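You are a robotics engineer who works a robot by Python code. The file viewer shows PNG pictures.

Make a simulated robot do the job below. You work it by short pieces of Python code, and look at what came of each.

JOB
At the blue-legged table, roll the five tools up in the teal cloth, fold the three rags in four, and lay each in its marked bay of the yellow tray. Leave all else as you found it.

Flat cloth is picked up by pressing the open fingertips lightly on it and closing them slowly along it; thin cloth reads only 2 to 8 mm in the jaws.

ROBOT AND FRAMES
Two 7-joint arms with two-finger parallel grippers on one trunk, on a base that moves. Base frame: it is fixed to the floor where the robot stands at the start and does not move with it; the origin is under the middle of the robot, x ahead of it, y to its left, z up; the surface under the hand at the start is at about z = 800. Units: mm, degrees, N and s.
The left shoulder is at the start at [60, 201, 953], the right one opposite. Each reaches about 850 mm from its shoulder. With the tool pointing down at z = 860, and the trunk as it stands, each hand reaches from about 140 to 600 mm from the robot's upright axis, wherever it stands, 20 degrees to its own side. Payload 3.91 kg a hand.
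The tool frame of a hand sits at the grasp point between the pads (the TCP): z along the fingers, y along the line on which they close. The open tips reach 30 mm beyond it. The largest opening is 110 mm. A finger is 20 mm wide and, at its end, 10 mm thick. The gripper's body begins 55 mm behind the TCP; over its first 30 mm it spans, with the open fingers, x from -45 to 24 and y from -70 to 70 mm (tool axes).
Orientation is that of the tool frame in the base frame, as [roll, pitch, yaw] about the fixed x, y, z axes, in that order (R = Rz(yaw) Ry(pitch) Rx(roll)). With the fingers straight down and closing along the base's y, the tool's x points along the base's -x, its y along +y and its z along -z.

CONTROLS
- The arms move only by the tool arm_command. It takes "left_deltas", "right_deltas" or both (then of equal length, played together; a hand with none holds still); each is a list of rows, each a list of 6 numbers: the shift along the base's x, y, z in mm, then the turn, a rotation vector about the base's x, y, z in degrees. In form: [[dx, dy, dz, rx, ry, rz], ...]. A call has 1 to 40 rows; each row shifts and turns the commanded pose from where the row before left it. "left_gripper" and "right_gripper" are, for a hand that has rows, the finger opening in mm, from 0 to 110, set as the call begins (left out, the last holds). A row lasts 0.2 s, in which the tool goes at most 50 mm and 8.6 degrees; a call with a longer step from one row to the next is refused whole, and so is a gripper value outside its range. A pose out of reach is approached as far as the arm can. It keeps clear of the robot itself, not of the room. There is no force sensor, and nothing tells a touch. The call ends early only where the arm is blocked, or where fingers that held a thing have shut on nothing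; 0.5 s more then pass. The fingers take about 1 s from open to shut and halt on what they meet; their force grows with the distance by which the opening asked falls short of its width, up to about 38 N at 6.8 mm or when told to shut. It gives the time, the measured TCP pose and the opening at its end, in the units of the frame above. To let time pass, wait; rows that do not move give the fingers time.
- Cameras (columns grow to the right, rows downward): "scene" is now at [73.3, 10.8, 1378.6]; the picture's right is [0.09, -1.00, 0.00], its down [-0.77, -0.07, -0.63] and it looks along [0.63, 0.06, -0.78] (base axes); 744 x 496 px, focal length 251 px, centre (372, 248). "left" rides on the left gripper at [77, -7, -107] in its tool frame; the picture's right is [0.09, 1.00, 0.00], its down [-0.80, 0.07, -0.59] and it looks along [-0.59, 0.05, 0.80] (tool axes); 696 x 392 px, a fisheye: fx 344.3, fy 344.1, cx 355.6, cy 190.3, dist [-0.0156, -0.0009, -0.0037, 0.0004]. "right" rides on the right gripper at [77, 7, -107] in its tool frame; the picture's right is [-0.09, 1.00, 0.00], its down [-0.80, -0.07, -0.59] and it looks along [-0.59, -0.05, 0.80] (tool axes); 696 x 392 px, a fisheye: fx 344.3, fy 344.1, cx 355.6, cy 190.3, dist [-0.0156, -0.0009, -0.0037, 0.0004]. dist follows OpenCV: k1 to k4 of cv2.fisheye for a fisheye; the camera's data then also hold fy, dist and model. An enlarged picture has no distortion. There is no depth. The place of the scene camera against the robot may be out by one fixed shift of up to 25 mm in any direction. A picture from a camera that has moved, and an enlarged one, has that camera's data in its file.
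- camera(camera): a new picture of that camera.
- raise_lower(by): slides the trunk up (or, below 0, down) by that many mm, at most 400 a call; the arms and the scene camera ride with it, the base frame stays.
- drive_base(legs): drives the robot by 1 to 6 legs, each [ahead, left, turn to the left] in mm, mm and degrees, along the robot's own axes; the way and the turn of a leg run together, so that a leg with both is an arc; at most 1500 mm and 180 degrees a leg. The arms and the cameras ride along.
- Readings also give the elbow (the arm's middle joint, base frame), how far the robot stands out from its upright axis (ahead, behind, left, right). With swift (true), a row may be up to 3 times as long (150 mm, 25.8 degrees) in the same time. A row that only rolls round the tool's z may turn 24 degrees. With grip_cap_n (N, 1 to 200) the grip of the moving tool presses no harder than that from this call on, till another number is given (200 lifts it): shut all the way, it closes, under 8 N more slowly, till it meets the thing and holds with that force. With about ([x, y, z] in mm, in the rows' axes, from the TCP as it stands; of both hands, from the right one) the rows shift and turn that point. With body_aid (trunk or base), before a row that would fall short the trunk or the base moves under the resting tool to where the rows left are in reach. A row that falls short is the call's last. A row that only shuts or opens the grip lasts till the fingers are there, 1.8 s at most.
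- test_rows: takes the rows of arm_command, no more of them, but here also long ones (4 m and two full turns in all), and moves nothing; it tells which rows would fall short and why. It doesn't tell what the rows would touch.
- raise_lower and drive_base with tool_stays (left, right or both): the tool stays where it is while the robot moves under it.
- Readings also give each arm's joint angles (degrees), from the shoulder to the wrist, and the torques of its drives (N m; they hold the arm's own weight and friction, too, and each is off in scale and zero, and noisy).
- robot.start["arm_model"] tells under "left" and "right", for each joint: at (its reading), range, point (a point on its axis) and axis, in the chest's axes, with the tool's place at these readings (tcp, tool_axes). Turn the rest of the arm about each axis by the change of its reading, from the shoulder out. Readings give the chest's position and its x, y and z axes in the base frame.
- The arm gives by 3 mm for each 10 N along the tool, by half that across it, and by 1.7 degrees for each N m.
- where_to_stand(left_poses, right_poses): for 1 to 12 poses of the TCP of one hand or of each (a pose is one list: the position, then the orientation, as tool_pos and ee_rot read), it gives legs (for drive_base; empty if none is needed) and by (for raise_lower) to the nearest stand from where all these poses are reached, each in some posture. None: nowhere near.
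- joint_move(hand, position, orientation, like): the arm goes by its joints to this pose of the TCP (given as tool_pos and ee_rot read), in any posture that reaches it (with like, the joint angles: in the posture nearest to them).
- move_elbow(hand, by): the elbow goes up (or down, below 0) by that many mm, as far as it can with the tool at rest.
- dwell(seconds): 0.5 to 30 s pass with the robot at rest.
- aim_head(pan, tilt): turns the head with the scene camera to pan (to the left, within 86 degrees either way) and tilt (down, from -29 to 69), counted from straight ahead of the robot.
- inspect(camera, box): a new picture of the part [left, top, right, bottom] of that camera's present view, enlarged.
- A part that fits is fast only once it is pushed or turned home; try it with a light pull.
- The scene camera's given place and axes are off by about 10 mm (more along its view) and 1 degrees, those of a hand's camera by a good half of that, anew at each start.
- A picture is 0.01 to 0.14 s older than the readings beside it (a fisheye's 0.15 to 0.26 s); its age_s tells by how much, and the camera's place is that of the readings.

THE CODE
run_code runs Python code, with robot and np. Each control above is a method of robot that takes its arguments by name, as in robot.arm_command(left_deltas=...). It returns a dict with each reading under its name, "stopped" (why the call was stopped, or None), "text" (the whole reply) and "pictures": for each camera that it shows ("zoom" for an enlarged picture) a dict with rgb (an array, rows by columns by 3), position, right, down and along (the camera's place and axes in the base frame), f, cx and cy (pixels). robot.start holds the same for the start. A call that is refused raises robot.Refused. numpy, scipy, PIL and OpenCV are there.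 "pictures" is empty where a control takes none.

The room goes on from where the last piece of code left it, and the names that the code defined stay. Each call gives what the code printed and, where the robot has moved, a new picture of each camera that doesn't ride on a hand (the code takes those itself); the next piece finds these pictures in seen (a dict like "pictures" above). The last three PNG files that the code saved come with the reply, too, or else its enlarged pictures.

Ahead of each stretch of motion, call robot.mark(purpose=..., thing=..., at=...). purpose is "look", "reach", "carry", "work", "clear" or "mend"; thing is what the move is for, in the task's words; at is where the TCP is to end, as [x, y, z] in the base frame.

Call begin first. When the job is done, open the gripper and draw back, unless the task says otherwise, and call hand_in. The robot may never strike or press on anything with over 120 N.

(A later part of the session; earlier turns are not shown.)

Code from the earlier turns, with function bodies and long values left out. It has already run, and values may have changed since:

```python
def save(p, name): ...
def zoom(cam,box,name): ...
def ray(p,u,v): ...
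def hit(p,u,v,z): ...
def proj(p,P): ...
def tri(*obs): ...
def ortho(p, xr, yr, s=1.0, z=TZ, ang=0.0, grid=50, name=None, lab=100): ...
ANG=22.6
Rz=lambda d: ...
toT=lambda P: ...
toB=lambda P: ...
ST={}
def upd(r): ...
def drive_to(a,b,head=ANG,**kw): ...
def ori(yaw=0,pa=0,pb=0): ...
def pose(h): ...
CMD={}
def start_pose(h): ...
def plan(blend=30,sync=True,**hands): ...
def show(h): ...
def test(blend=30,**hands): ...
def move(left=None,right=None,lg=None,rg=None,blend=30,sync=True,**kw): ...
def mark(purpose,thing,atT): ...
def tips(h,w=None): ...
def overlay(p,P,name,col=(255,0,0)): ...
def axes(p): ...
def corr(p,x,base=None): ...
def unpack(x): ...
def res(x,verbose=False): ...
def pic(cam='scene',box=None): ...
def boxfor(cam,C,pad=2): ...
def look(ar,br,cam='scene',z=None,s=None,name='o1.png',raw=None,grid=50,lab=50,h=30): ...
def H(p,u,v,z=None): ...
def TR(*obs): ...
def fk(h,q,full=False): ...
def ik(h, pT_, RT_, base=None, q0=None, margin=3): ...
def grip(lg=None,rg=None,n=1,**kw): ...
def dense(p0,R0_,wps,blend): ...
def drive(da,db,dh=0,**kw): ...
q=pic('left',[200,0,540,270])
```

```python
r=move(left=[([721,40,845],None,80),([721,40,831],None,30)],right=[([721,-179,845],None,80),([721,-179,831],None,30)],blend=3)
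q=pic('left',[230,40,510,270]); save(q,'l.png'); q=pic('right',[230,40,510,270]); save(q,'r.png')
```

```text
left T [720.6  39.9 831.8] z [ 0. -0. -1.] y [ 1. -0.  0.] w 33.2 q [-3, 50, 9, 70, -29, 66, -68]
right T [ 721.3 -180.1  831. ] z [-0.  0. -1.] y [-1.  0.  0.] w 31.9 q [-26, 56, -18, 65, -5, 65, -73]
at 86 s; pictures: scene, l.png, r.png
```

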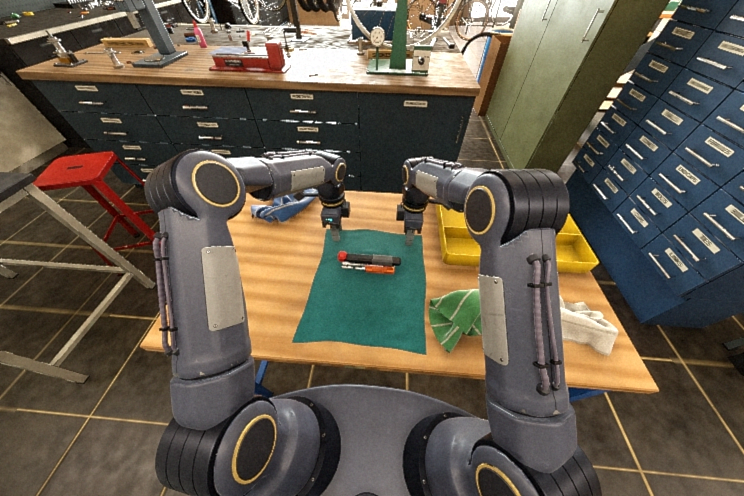

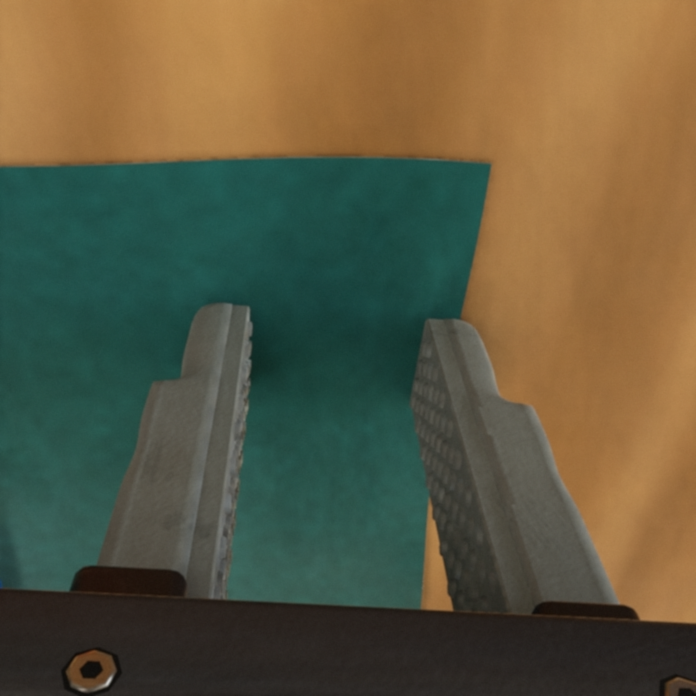

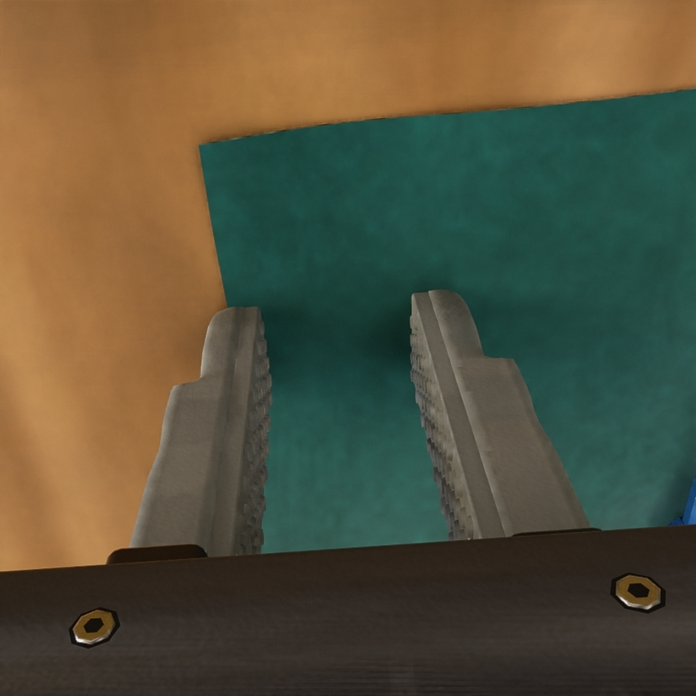

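```python
mark('work','pinch the edge of the teal cloth',[709,40,830])
r=move(left=[([721,40,829.8],None,10),([709,40,829.8],None,5)],right=[([721,-179,829.6],None,10),([709,-179,829.6],None,5)],blend=0,lg=0,rg=0,grip_cap_n=7)
print(ST['clock'])
q=pic('left',[230,40,510,270]); save(q,'l.png'); q=pic('right',[230,40,510,270]); save(q,'r.png')
```

```text
left T [709.   39.1 831.6] z [ 0.01 -0.   -1.  ] y [ 1.   -0.01  0.01] w 2.2 q [-3, 48, 9, 74, -29, 65, -67]
right T [ 709.5 -180.   830.9] z [-0.  0. -1.] y [-1.  0.  0.] w 7.3 q [-26, 55, -18, 69, -6, 63, -72]
88.9
at 89 s; pictures: scene, l.png, r.png
```

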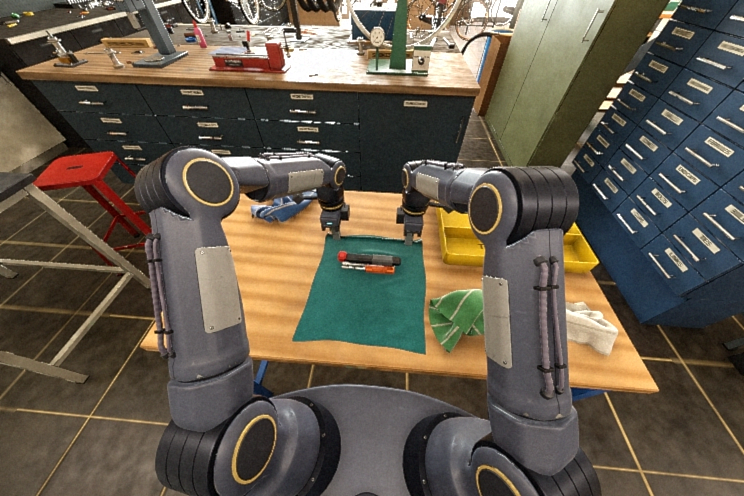

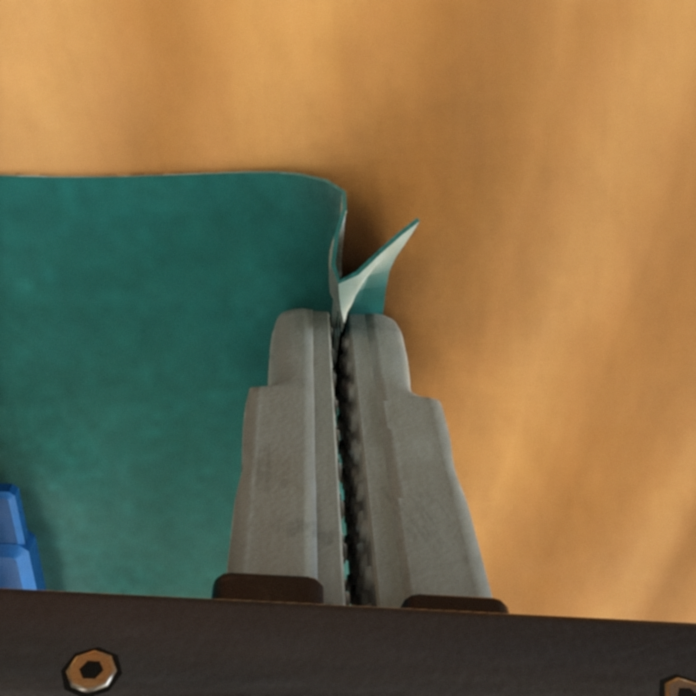

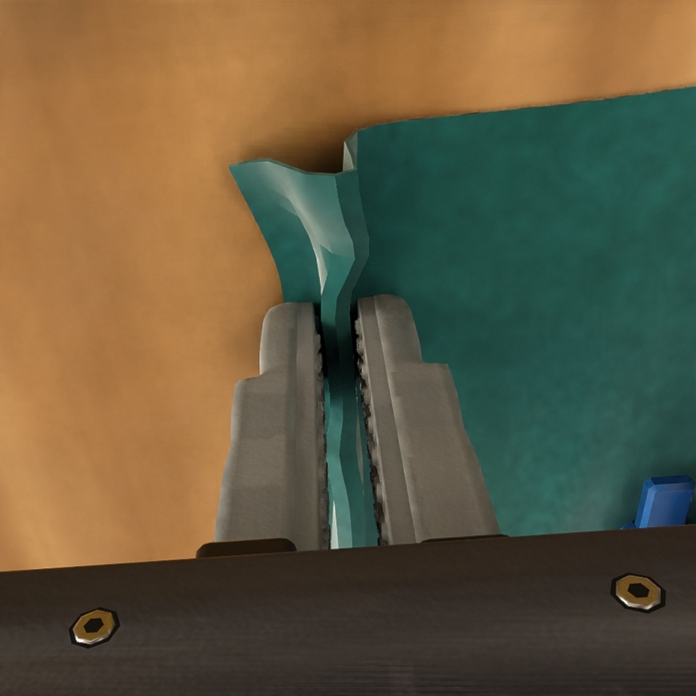

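```python
def tip2tcp(tip,Rm): return np.array(tip,float)-30*Rm[:,2]
def wp(tip,Rm,v=100): return (tip2tcp(tip,Rm),Rm,v)
arc=[(703,815,4),(688,842,14),(660,862,27),(625,862,39),(596,843,48)]
wl=[wp([a,40,z],ori(-90,t),70) for a,z,t in arc]; wr=[wp([a,-179,z],ori(90,t),70) for a,z,t in arc]
test(left=wl,right=wr)
for h,w in(('left',wl),('right',wr)):
    q=None
    for x in w: q,e=ik(h,x[0],x[1],q0=q); print(h,q,e)
grip(lg=0,rg=0,grip_cap_n=25)
```

```text
13 rows: every row is in reach
left [ -4.  44.   9.  79. -31.  61. -65.] 0.0
left [ -6.  35.   7.  92. -36.  49. -58.] 0.0
left [-12.  24.   2. 109. -49.  33. -42.] 0.0
left [-14.  18.   1. 125. -90.  25.  -1.] 0.0
left [  -5.   21.   12.  138. -129.   37.   38.] 0.0
right [-29.  51. -19.  74.  -7.  58. -70.] 0.0
right [-36.  43. -23.  87. -11.  46. -65.] 0.0
right [-50.  36. -34. 104. -19.  28. -54.] 0.0
right [-73.  40. -55. 120. -19.   8. -46.] 0.0
right [-84.  53. -64. 132. -10. -11. -43.] 0.0
t 89.8 w 1.9 6.5
at 90 s; pictures: scene
```

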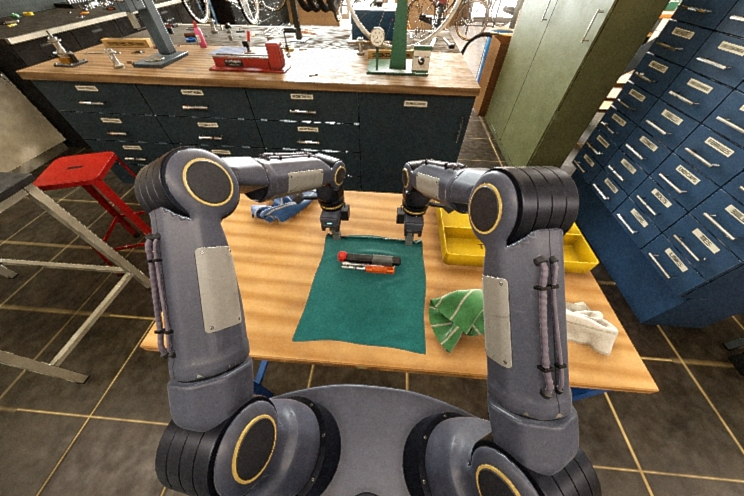

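```python
arc=[(703,815,3),(688,842,11),(660,862,21),(625,863,30),(603,850,35)]
wl=[wp([a,40,z],ori(-90,t),70) for a,z,t in arc]; wr=[wp([a,-179,z],ori(90,t),70) for a,z,t in arc]
mark('work','roll the teal cloth over the tools',wl[-1][0])
r=move(left=wl,right=wr)
p=look((540,720),(-250,110),raw='z1.png',name=None,h=60,grid=10)
q=pic('left',[130,20,610,270]); save(q,'l.png'); q=pic('right',[130,20,610,270]); save(q,'r.png')
```

```text
left T [585.5  39.4 875.3] z [ 0.57  0.   -0.82] y [ 0.82 -0.    0.57] w 1.9 q [-24, 17, -9, 127, -79, 23, -8]
right T [ 586.1 -180.1  874.4] z [ 0.57 -0.   -0.82] y [-0.82 -0.   -0.57] w 6.2 q [-70, 36, -49, 122, -33, 12, -34]
at 93 s; pictures: scene, z1.png, l.png, r.png
```

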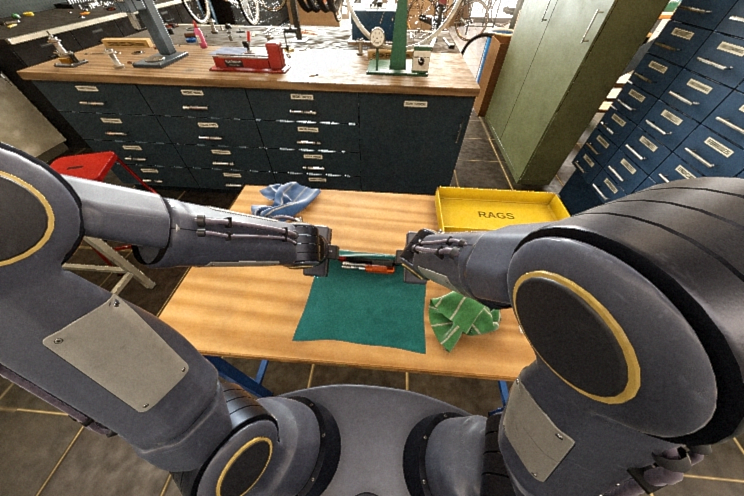

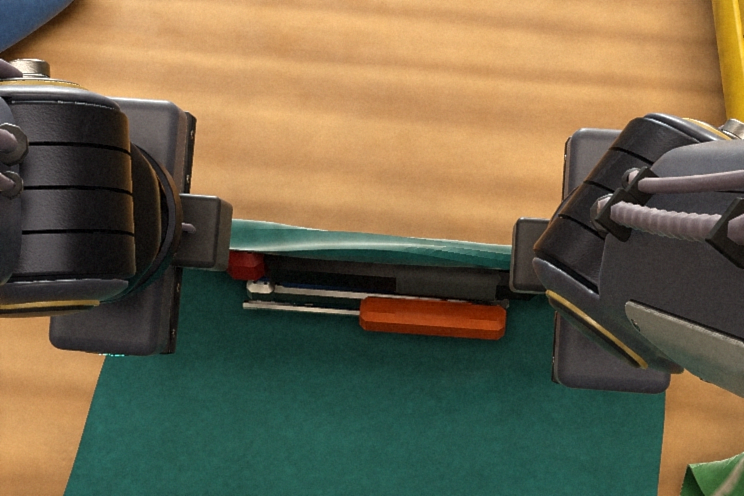

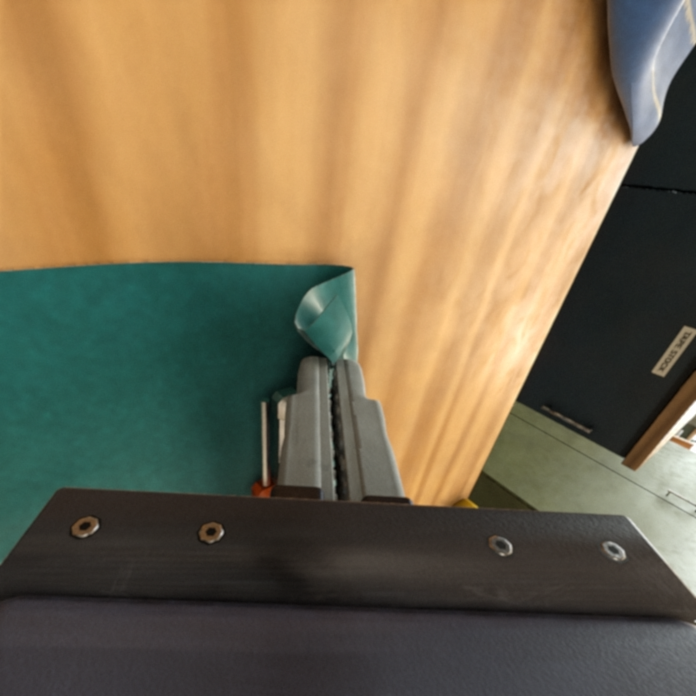

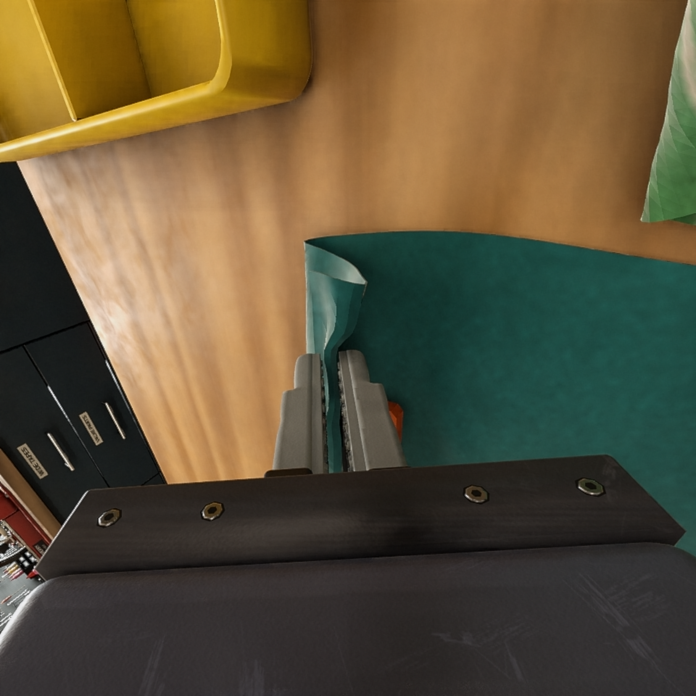

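```python
arc=[(592,843,35)]
wl=[wp([a,40,z],ori(-90,t),40) for a,z,t in arc]; wr=[wp([a,-179,z],ori(90,t),40) for a,z,t in arc]
r=move(left=wl,right=wr)
grip(lg=30,rg=30)
p=look((540,720),(-250,110),raw='z1.png',name=None,h=60,grid=10)
q=pic('left',[180,20,560,270]); save(q,'l.png'); q=pic('right',[180,20,560,270]); save(q,'r.png')
```

```text
left T [574.3  39.2 868.3] z [ 0.57  0.   -0.82] y [ 0.82 -0.    0.57] w 1.9 q [-25, 17, -10, 130, -84, 23, -2]
right T [ 574.8 -180.4  867.8] z [ 0.57 -0.   -0.82] y [-0.82 -0.   -0.57] w 6.2 q [-72, 37, -51, 124, -33, 10, -32]
t 94.5 w 30.0 30.2
at 95 s; pictures: scene, z1.png, l.png, r.png
```

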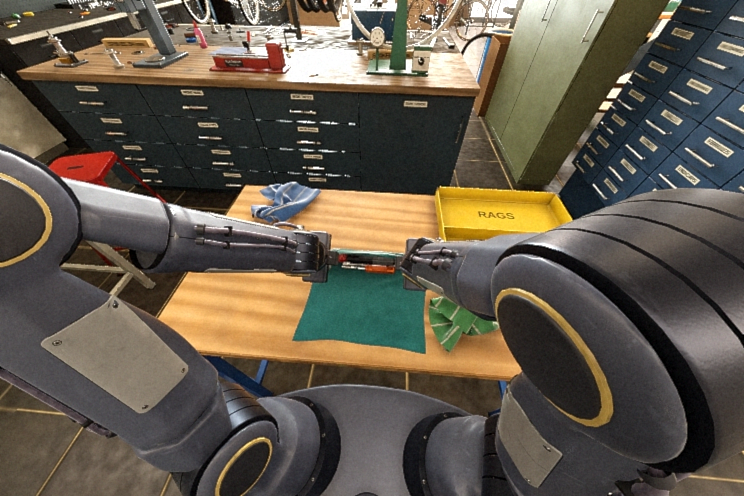

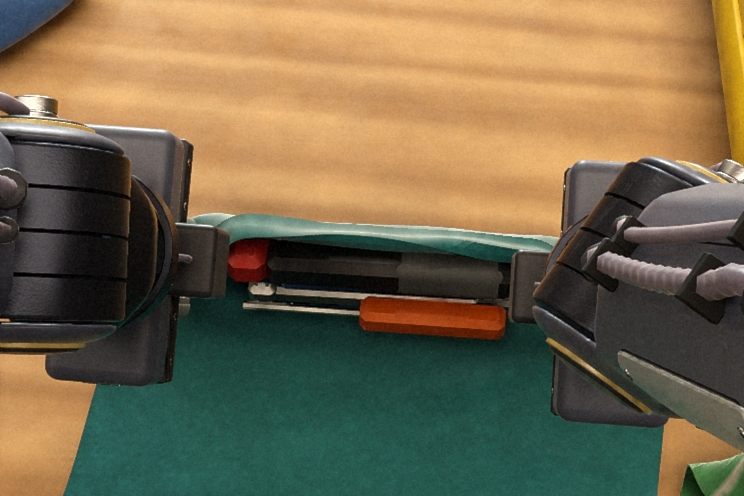

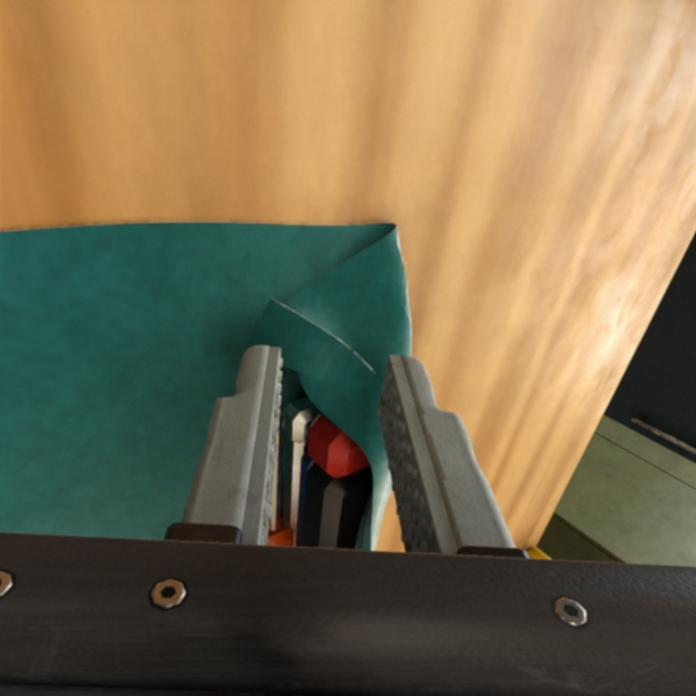

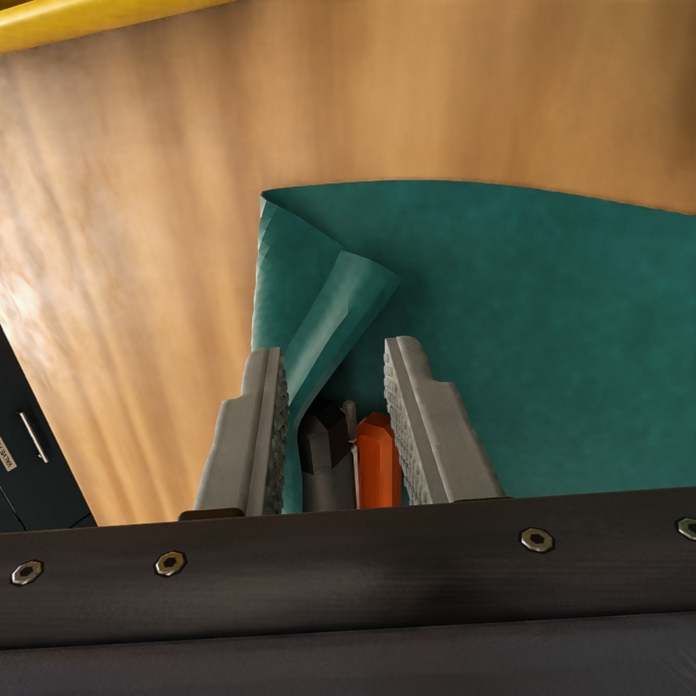

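```python
p=pic('scene',[322,235,412,285]); save(p,'z1.png')
ql=pic('left',[290,70,430,250]); save(ql,'l.png'); qr=pic('right',[290,50,450,250]); save(qr,'r.png')
```

```text
at 95 s; pictures: z1.png, l.png, r.png
```

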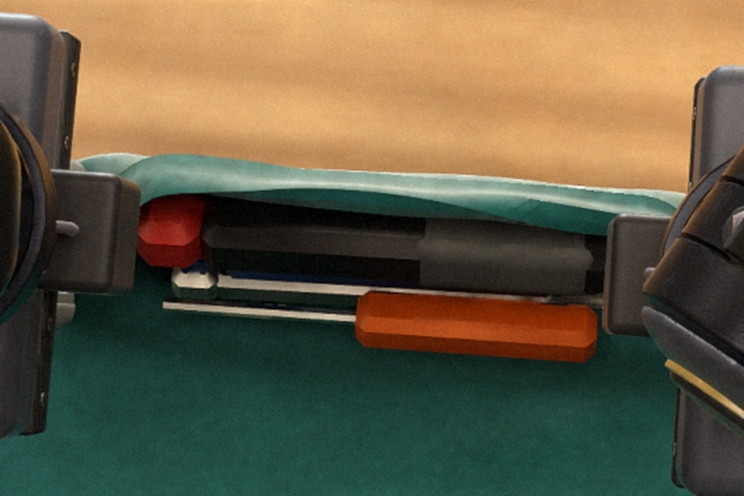

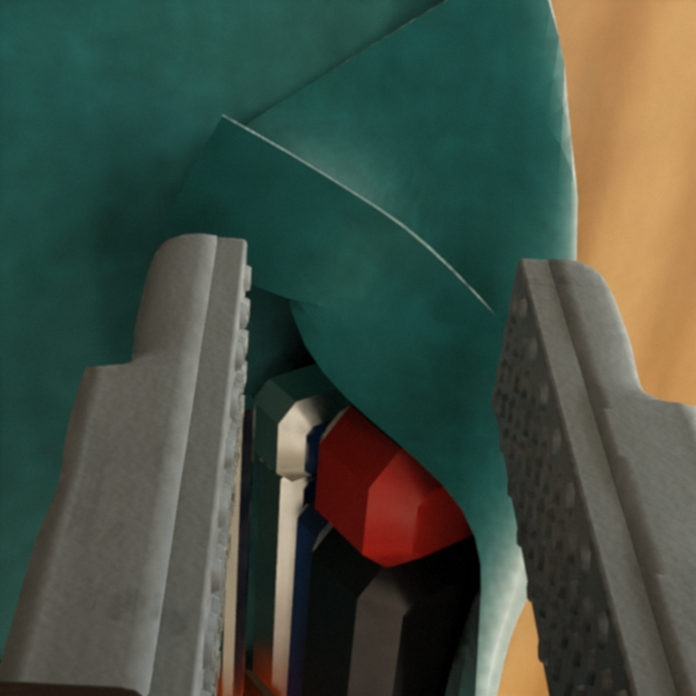

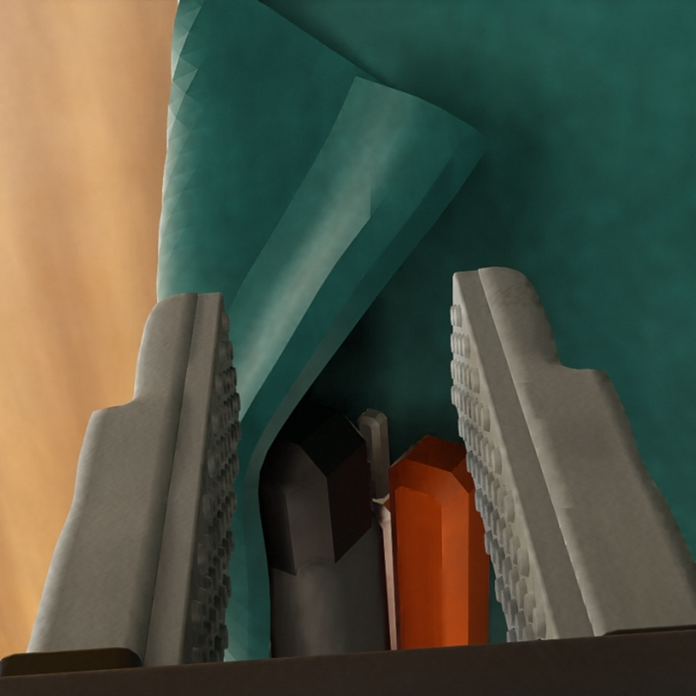

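```python
mark('reach','near edge of the teal cloth',[392,42,860])
wl=[([565,42,900],ori(-90,30),110),([470,45,900],ori(-40,5),200),([400,45,872],ori(0),200)]
wr=[([565,-182,900],ori(90,30),110),([470,-177,900],ori(40,5),200),([400,-175,872],ori(0),200)]
test(left=wl,right=wr)
r=move(left=wl,right=wr,lg=26,rg=26)
p=look((540,700),(-250,110),raw='z1.png',name=None,h=60,grid=10)
ql=look((350,450),(-20,110),cam='left',name='o1.png',grid=10,lab=20,z=801,s=4); qr=look((350,450),(-240,-110),cam='right',name='o2.png',grid=10,lab=20,z=801,s=4)
```

```text
15 rows: every row is in reach
left T [398.7  43.9 872.7] z [ 0.    0.01 -1.  ] y [0.   1.   0.01] w 25.9 q [-27, 2, -3, 136, -24, 52, 40]
right T [ 399.6 -176.3  871.9] z [-0. -0. -1.] y [-0.  1. -0.] w 26.2 q [-90, 25, -58, 130, 6, 48, 28]
at 98 s; pictures: scene, z1.png, o1.png, o2.png
```

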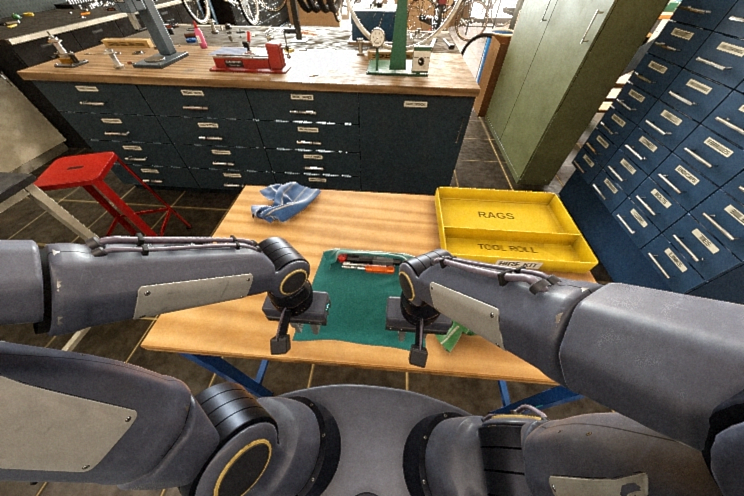

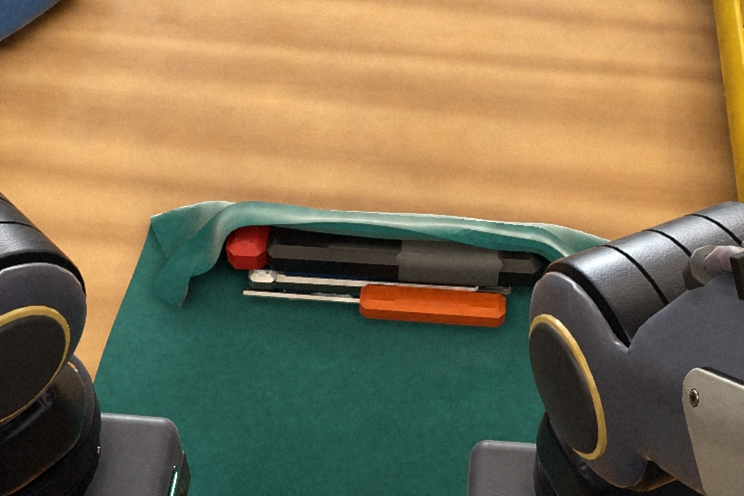

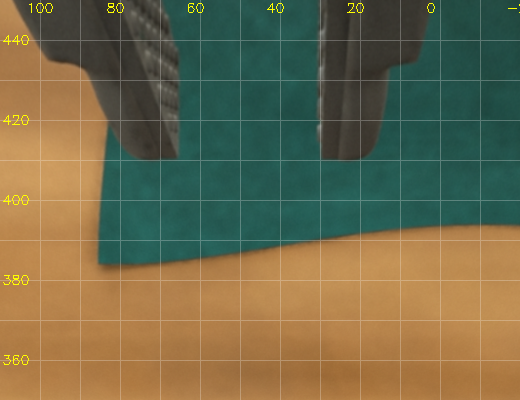

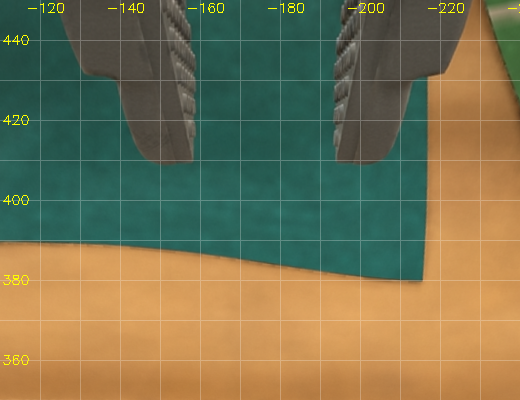

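```python
def pinch(left=None,right=None,shl=(0,0,0),shr=(0,0,0),z=829.8,cap=20,dur=2.2):
    # hands stand just above the spot; go down, close slowly, firm
    wl=wr=None; kw={}
    if left is not None: P=np.array([left[0],left[1],z+.0]); wl=[(P+[0,0,12],left[2] if len(left)>2 else None,100),(P,None,30)]
    if right is not None: Q=np.array([right[0],right[1],z-.2]); wr=[(Q+[0,0,12],right[2] if len(right)>2 else None,100),(Q,None,30)]
    r=move(left=wl,right=wr,blend=4)
    n=int(dur/.2); a={}
    if wl: a.update(left_deltas=[list(toB(np.array(shl)/n))+[0,0,0]]*n,left_gripper=0); CMD['left']=(CMD['left'][0]+shl,CMD['left'][1])
    if wr: a.update(right_deltas=[list(toB(np.array(shr)/n))+[0,0,0]]*n,right_gripper=0); CMD['right']=(CMD['right'][0]+shr,CMD['right'][1])
    upd(robot.arm_command(**a,grip_cap_n=7)); print('w',ST['left_grip_width'],ST['right_grip_width'])
    grip(lg=0 if wl else None,rg=0 if wr else None,grip_cap_n=cap)
mark('work','pinch the edge of the teal cloth',[392,41,830])
pinch(left=(392,52),right=(388,-182),shl=(0,-11,0),shr=(0,11,0))
q=pic('left',[230,40,510,270]); save(q,'l.png'); q=pic('right',[230,40,510,270]); save(q,'r.png')
```

```text
left T [391.1  51.5 831.4] z [ 0.  0. -1.] y [0. 1. 0.] w 25.9 q [-24, 8, -6, 142, -29, 41, 42]
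right T [ 387.7 -183.4  831.1] z [-0. -0. -1.] y [-0.  1. -0.] w 26.5 q [-83, 30, -52, 136, 10, 37, 24]
w 0.0 0.3
t 107.2 w 0.0 0.3
at 107 s; pictures: scene, l.png, r.png
```

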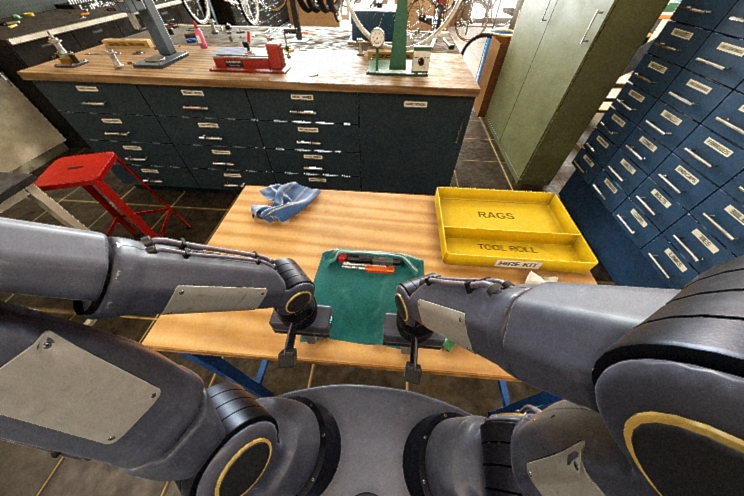

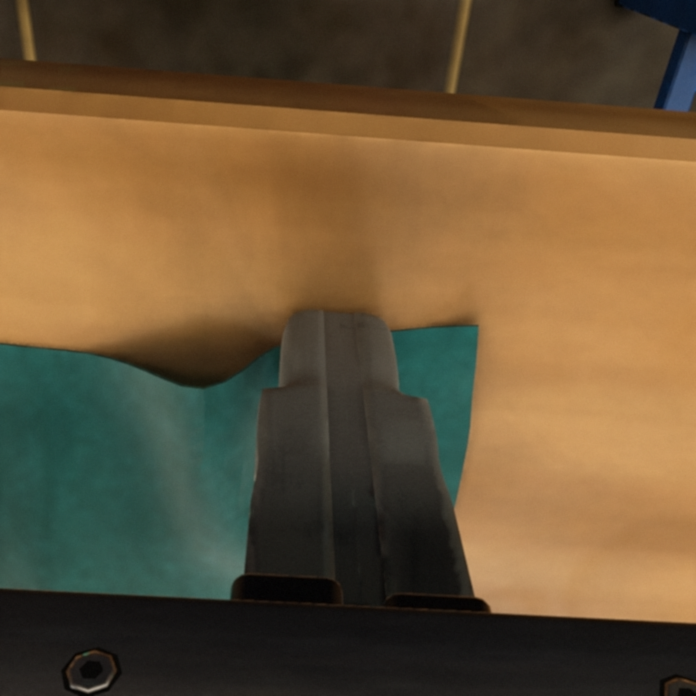

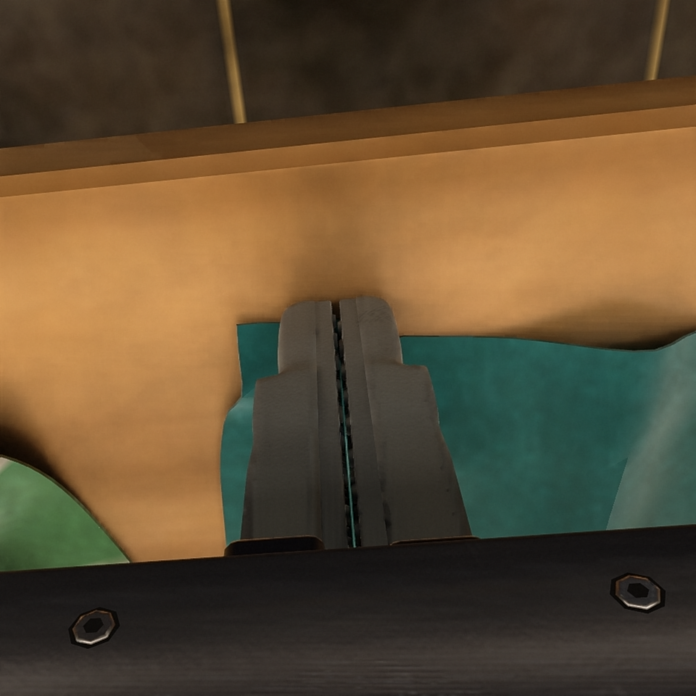

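```python
mark('mend','near edge of the teal cloth',[398,41,850])
r=move(left=[([396,41,848],None,60)],right=[([392,-171,848],None,60)])
grip(lg=42,rg=42)
ql=look((350,470),(-30,110),cam='left',name='o1.png',grid=10,lab=20,z=801,s=4); qr=look((350,470),(-240,-100),cam='right',name='o2.png',grid=10,lab=20,z=801,s=4)
p=look((350,700),(-250,110),raw='z1.png',name=None,h=60,grid=10)
```

```text
left T [395.7  41.2 848.1] z [ 0.  0. -1.] y [-0.  1.  0.] w 0.0 q [-26, 6, -4, 139, -26, 45, 42]
right T [ 391.5 -172.2  847.7] z [ 0.  0. -1.] y [0. 1. 0.] w 0.0 q [-87, 29, -55, 133, 10, 42, 25]
t 110.3 w 41.6 42.1
at 110 s; pictures: scene, o1.png, o2.png, z1.png
```

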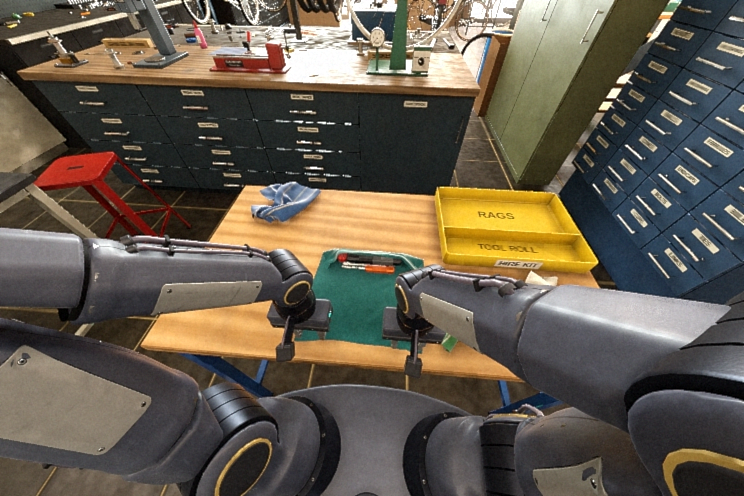

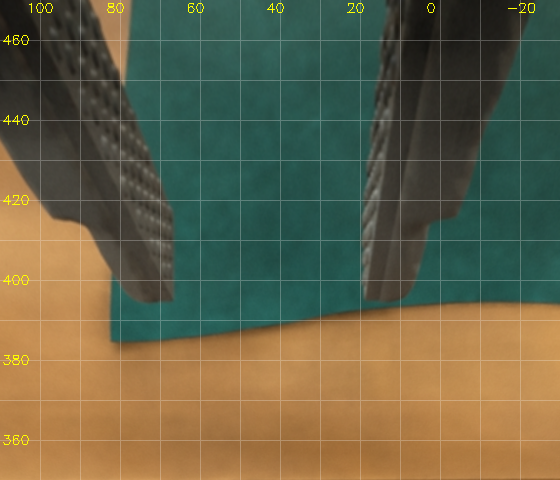

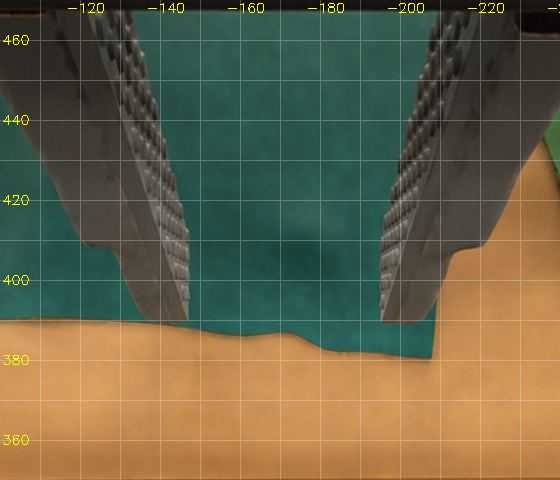

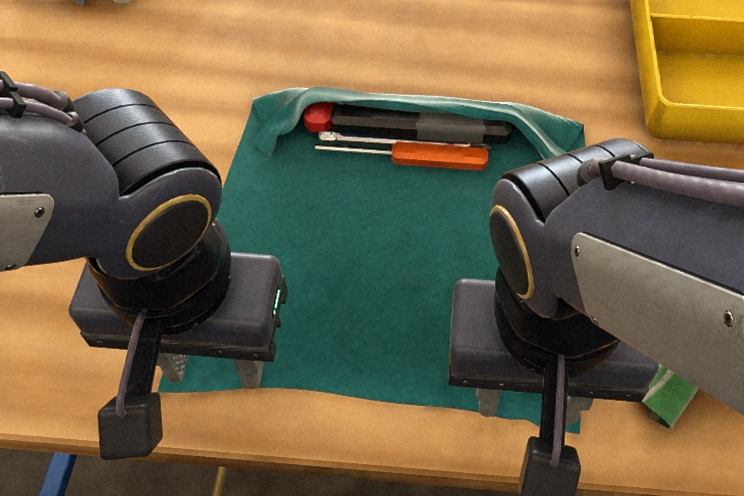

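```python
mark('work','pinch the edge of the teal cloth',[400,38,830])
pinch(left=(400,48),right=(396,-175),shl=(0,-10,0),shr=(0,10,0),z=828.8,dur=3.0)
q=pic('left',[230,40,510,270]); save(q,'l.png'); q=pic('right',[230,40,510,270]); save(q,'r.png')
```

```text
left T [399.7  48.  831.3] z [ 0.  0. -1.] y [-0.  1. -0.] w 41.6 q [-24, 10, -6, 140, -29, 40, 42]
right T [ 395.6 -176.1  831. ] z [ 0. -0. -1.] y [0. 1. 0.] w 42.1 q [-82, 31, -52, 134, 12, 38, 22]
w 2.2 8.4
t 119.6 w 1.9 1.9
at 120 s; pictures: scene, l.png, r.png
```

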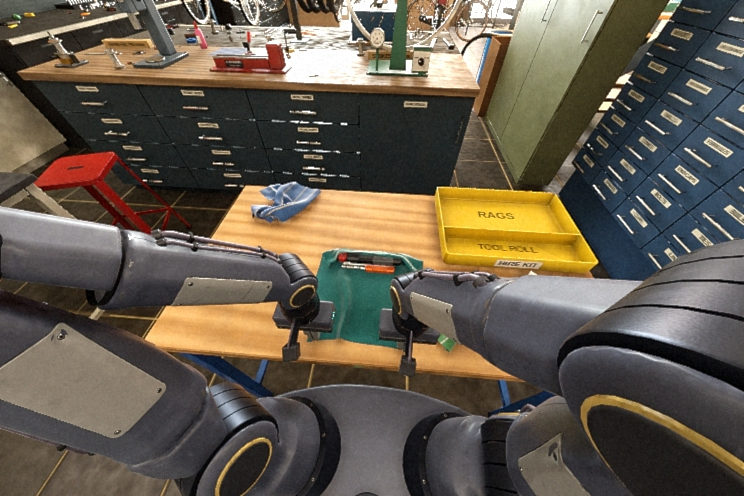

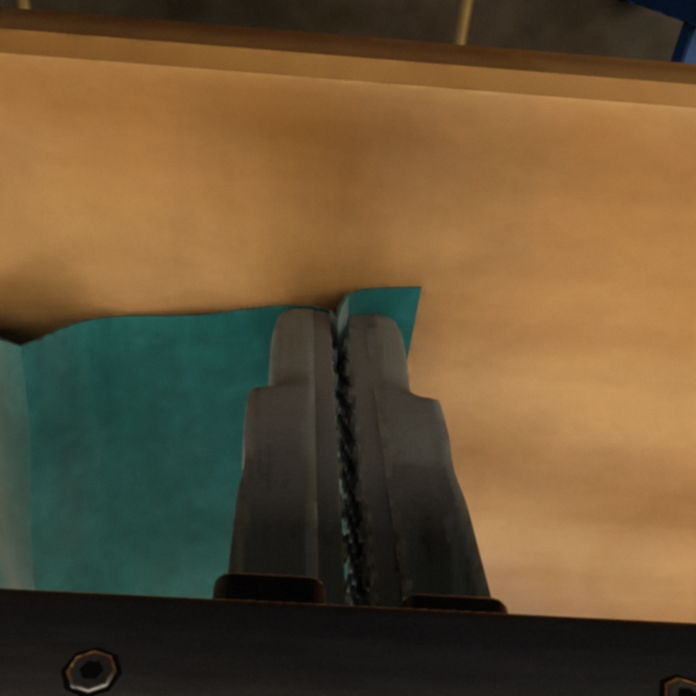

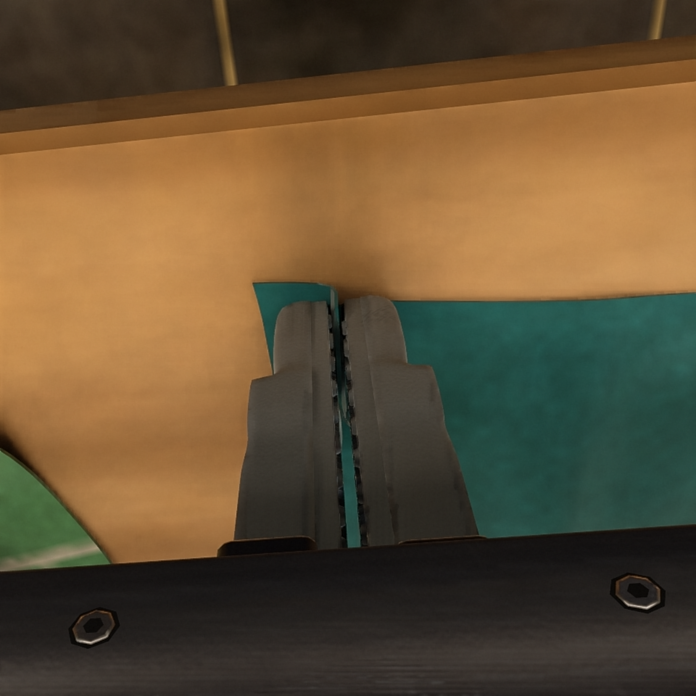

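```python
arc=[(422,858,3,0),(485,928,5,3),(570,962,0,5),(650,948,-8,5),(703,890,-15,5),(722,835,-18,5)]
wl=[wp([a,38+s,z],ori(0,t),130) for a,z,t,s in arc]; wr=[wp([a-2,-165-s,z],ori(0,t),130) for a,z,t,s in arc]
test(left=wl,right=wr,blend=40)
mark('work','roll the teal cloth around the tools',wl[-1][0])
r=move(left=wl,right=wr,blend=40)
p=look((560,760),(-250,110),raw='z1.png',name=None,h=60,grid=10)
q=pic('left'); save(q,'l.png'); q=pic('right'); save(q,'r.png')
```

```text
20 rows: every row is in reach
left T [731.4  42.4 862.7] z [-0.31  0.   -0.95] y [0. 1. 0.] w 1.9 q [-9, 62, -5, 42, -13, 97, 10]
right T [ 728.7 -170.9  862.7] z [-0.31 -0.   -0.95] y [-0.  1. -0.] w 1.9 q [-27, 72, -41, 35, 21, 100, 8]
at 124 s; pictures: scene, z1.png, l.png, r.png
```

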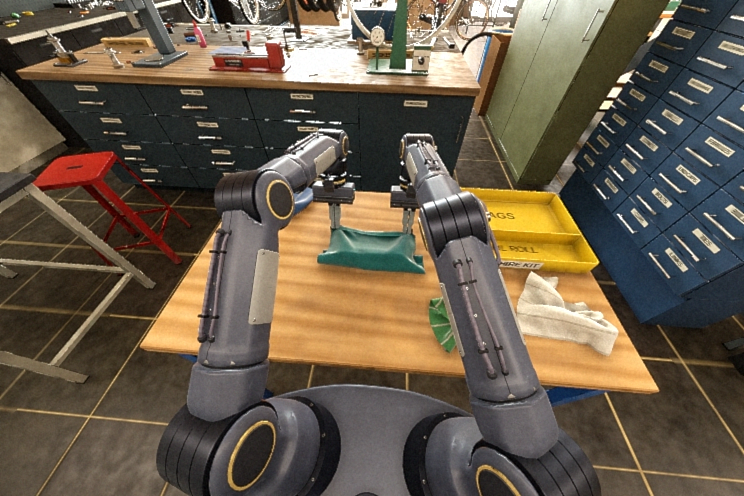

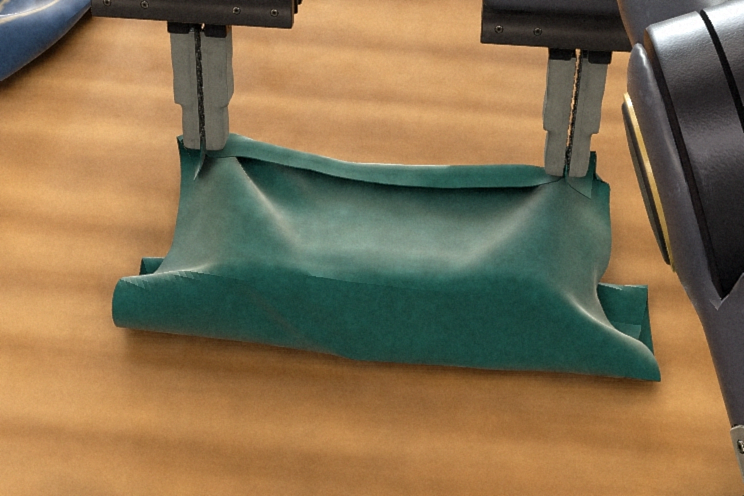

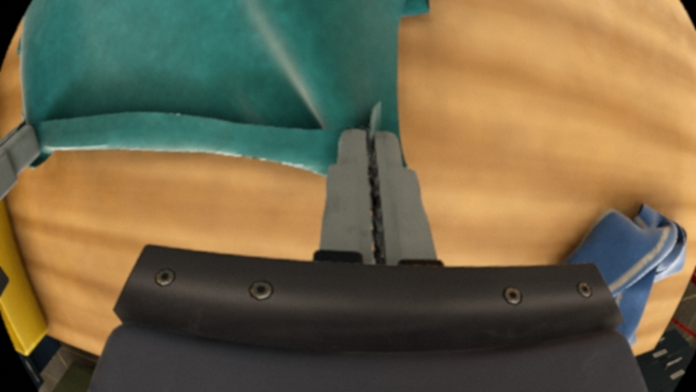

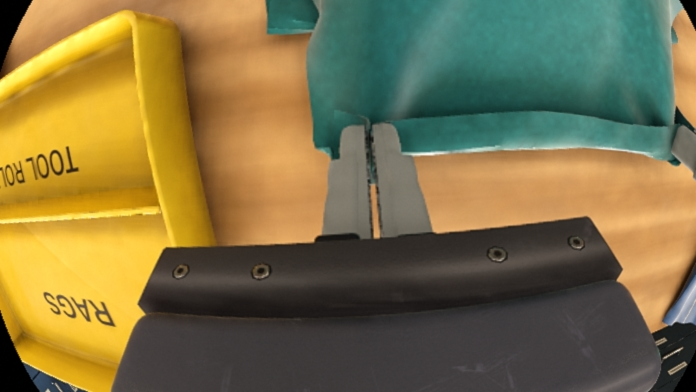

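```python
print([H(p,u,v,805).tolist() for u,v in((117,327),(250,338),(360,359),(500,368),(660,380))])
print([H(p,u,v,843).tolist() for u,v in((300,272),(400,280),(500,280))])
print([H(p,u,v,805).tolist() for u,v in((142,259),(645,286))])
ql=pic('left',[0,0,480,200]); save(ql,'l.png'); qr=pic('right',[220,0,696,200]); save(qr,'r.png')
```

```text
[[602.4, 74.9, 805.0], [601.6, 0.2, 805.0], [593.0, -61.7, 805.0], [593.9, -138.0, 805.0], [593.8, -224.4, 805.0]]
[[620.4, -26.9, 843.0], [619.8, -80.9, 843.0], [624.6, -134.3, 843.0]]
[[651.6, 71.1, 805.0], [657.9, -219.2, 805.0]]
at 124 s; pictures: l.png, r.png
```

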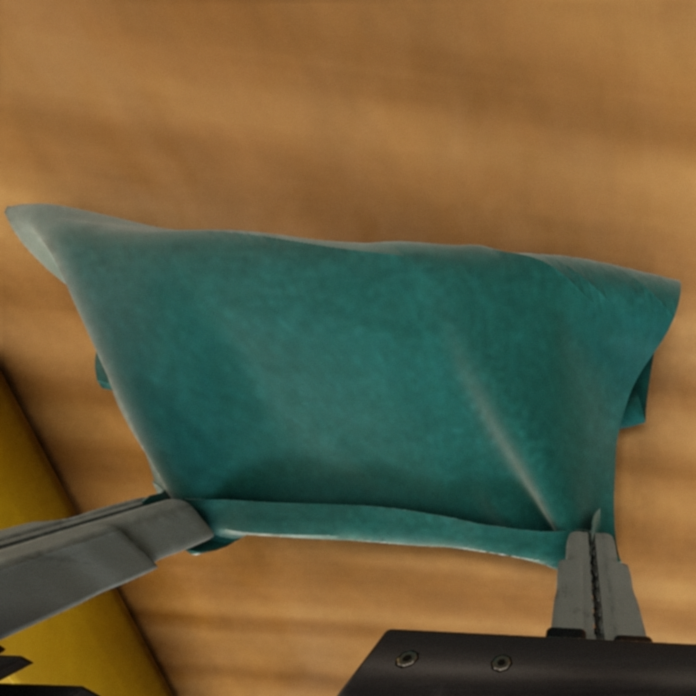

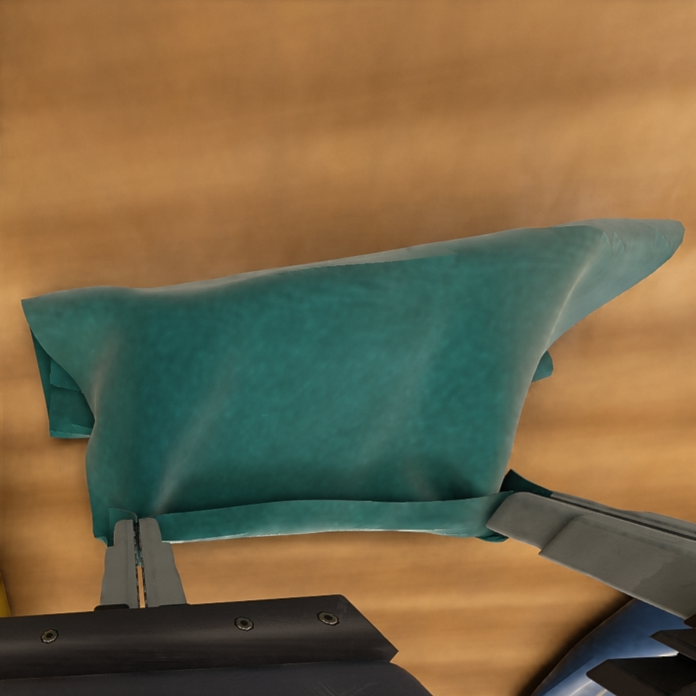

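```python
wl=[wp([724,45,822],ori(0,-18),40)]; wr=[wp([722,-172,822],ori(0,-18),40)]
r=move(left=wl,right=wr)
grip(lg=36,rg=36)
mark('reach','tool roll',[626,-85,890])
r=move(left=[([742,48,895],ori(0,-12),120),([700,240,930],ori(0),220)],right=[([738,-172,895],ori(5,-12),120),([626,-85,900],ori(90),220)],lg=None,rg=None)
p=look((560,780),(-250,110),raw='z1.png',name=None,h=60,grid=10)
qr=pic('right',[130,0,610,270]); save(qr,'r.png')
```

```text
left T [734.1  44.8 851.2] z [-0.31 -0.   -0.95] y [ 0.  1. -0.] w 1.9 q [-9, 63, -5, 42, -13, 96, 10]
right T [ 730.2 -172.9  849.8] z [-0.31 -0.   -0.95] y [-0.  1. -0.] w 1.9 q [-27, 73, -40, 36, 21, 99, 7]
t 127.1 w 35.9 35.9
left T [700.5 240.8 930. ] z [-0.   -0.01 -1.  ] y [ 0.    1.   -0.01] w 35.9 q [5, 36, -8, 63, -15, 78, -8]
right T [624.2 -86.5 899.1] z [ 0. -0. -1.] y [-1.  0. -0.] w 35.9 q [-48, 48, -28, 78, 3, 66, -64]
at 131 s; pictures: scene, z1.png, r.png
```

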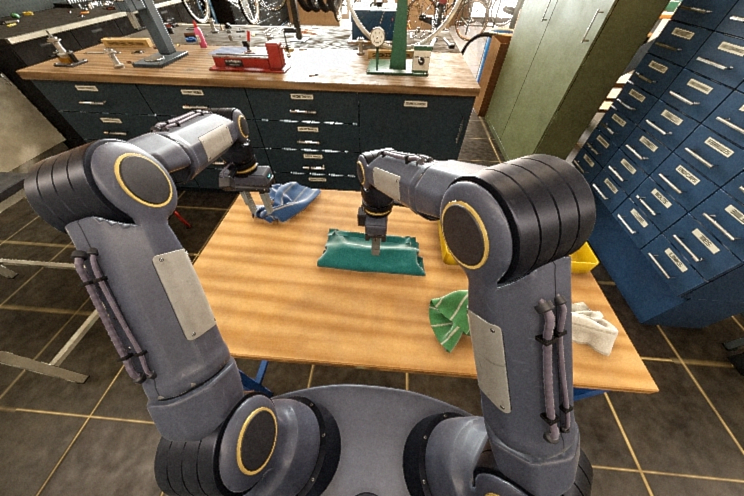

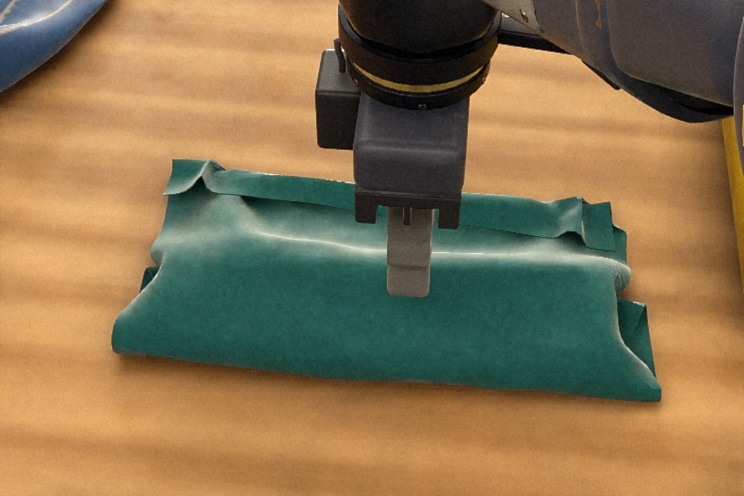

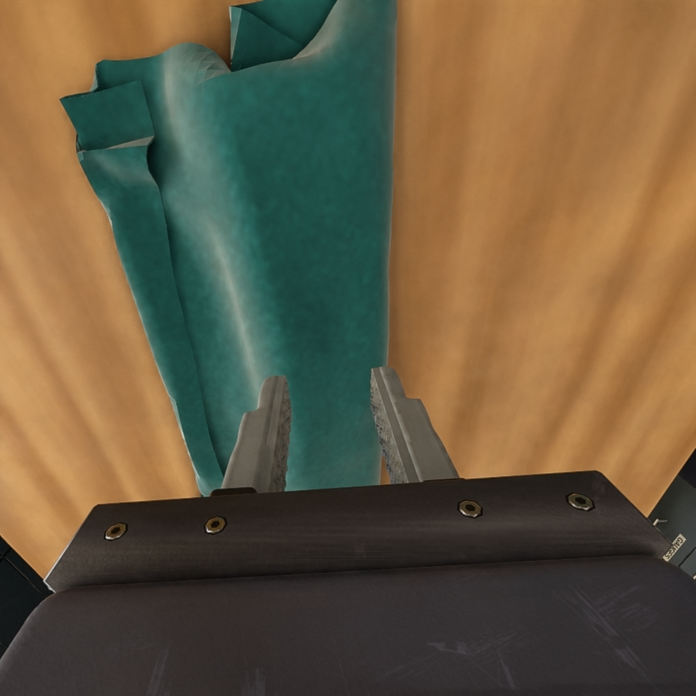

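```python
ql=look((570,760),(-230,90),cam='left',name=None,raw='l.png',h=50)
ortho(qr,(570,780),(-240,-40),4,z=803,ang=ANG,name='o1.png',grid=10,lab=20)
ortho(p,(570,780),(-240,100),2.8,z=803,ang=ANG,name='o2.png',grid=10,lab=20);
```

```text
at 133 s; pictures: l.png, o1.png, o2.png
```

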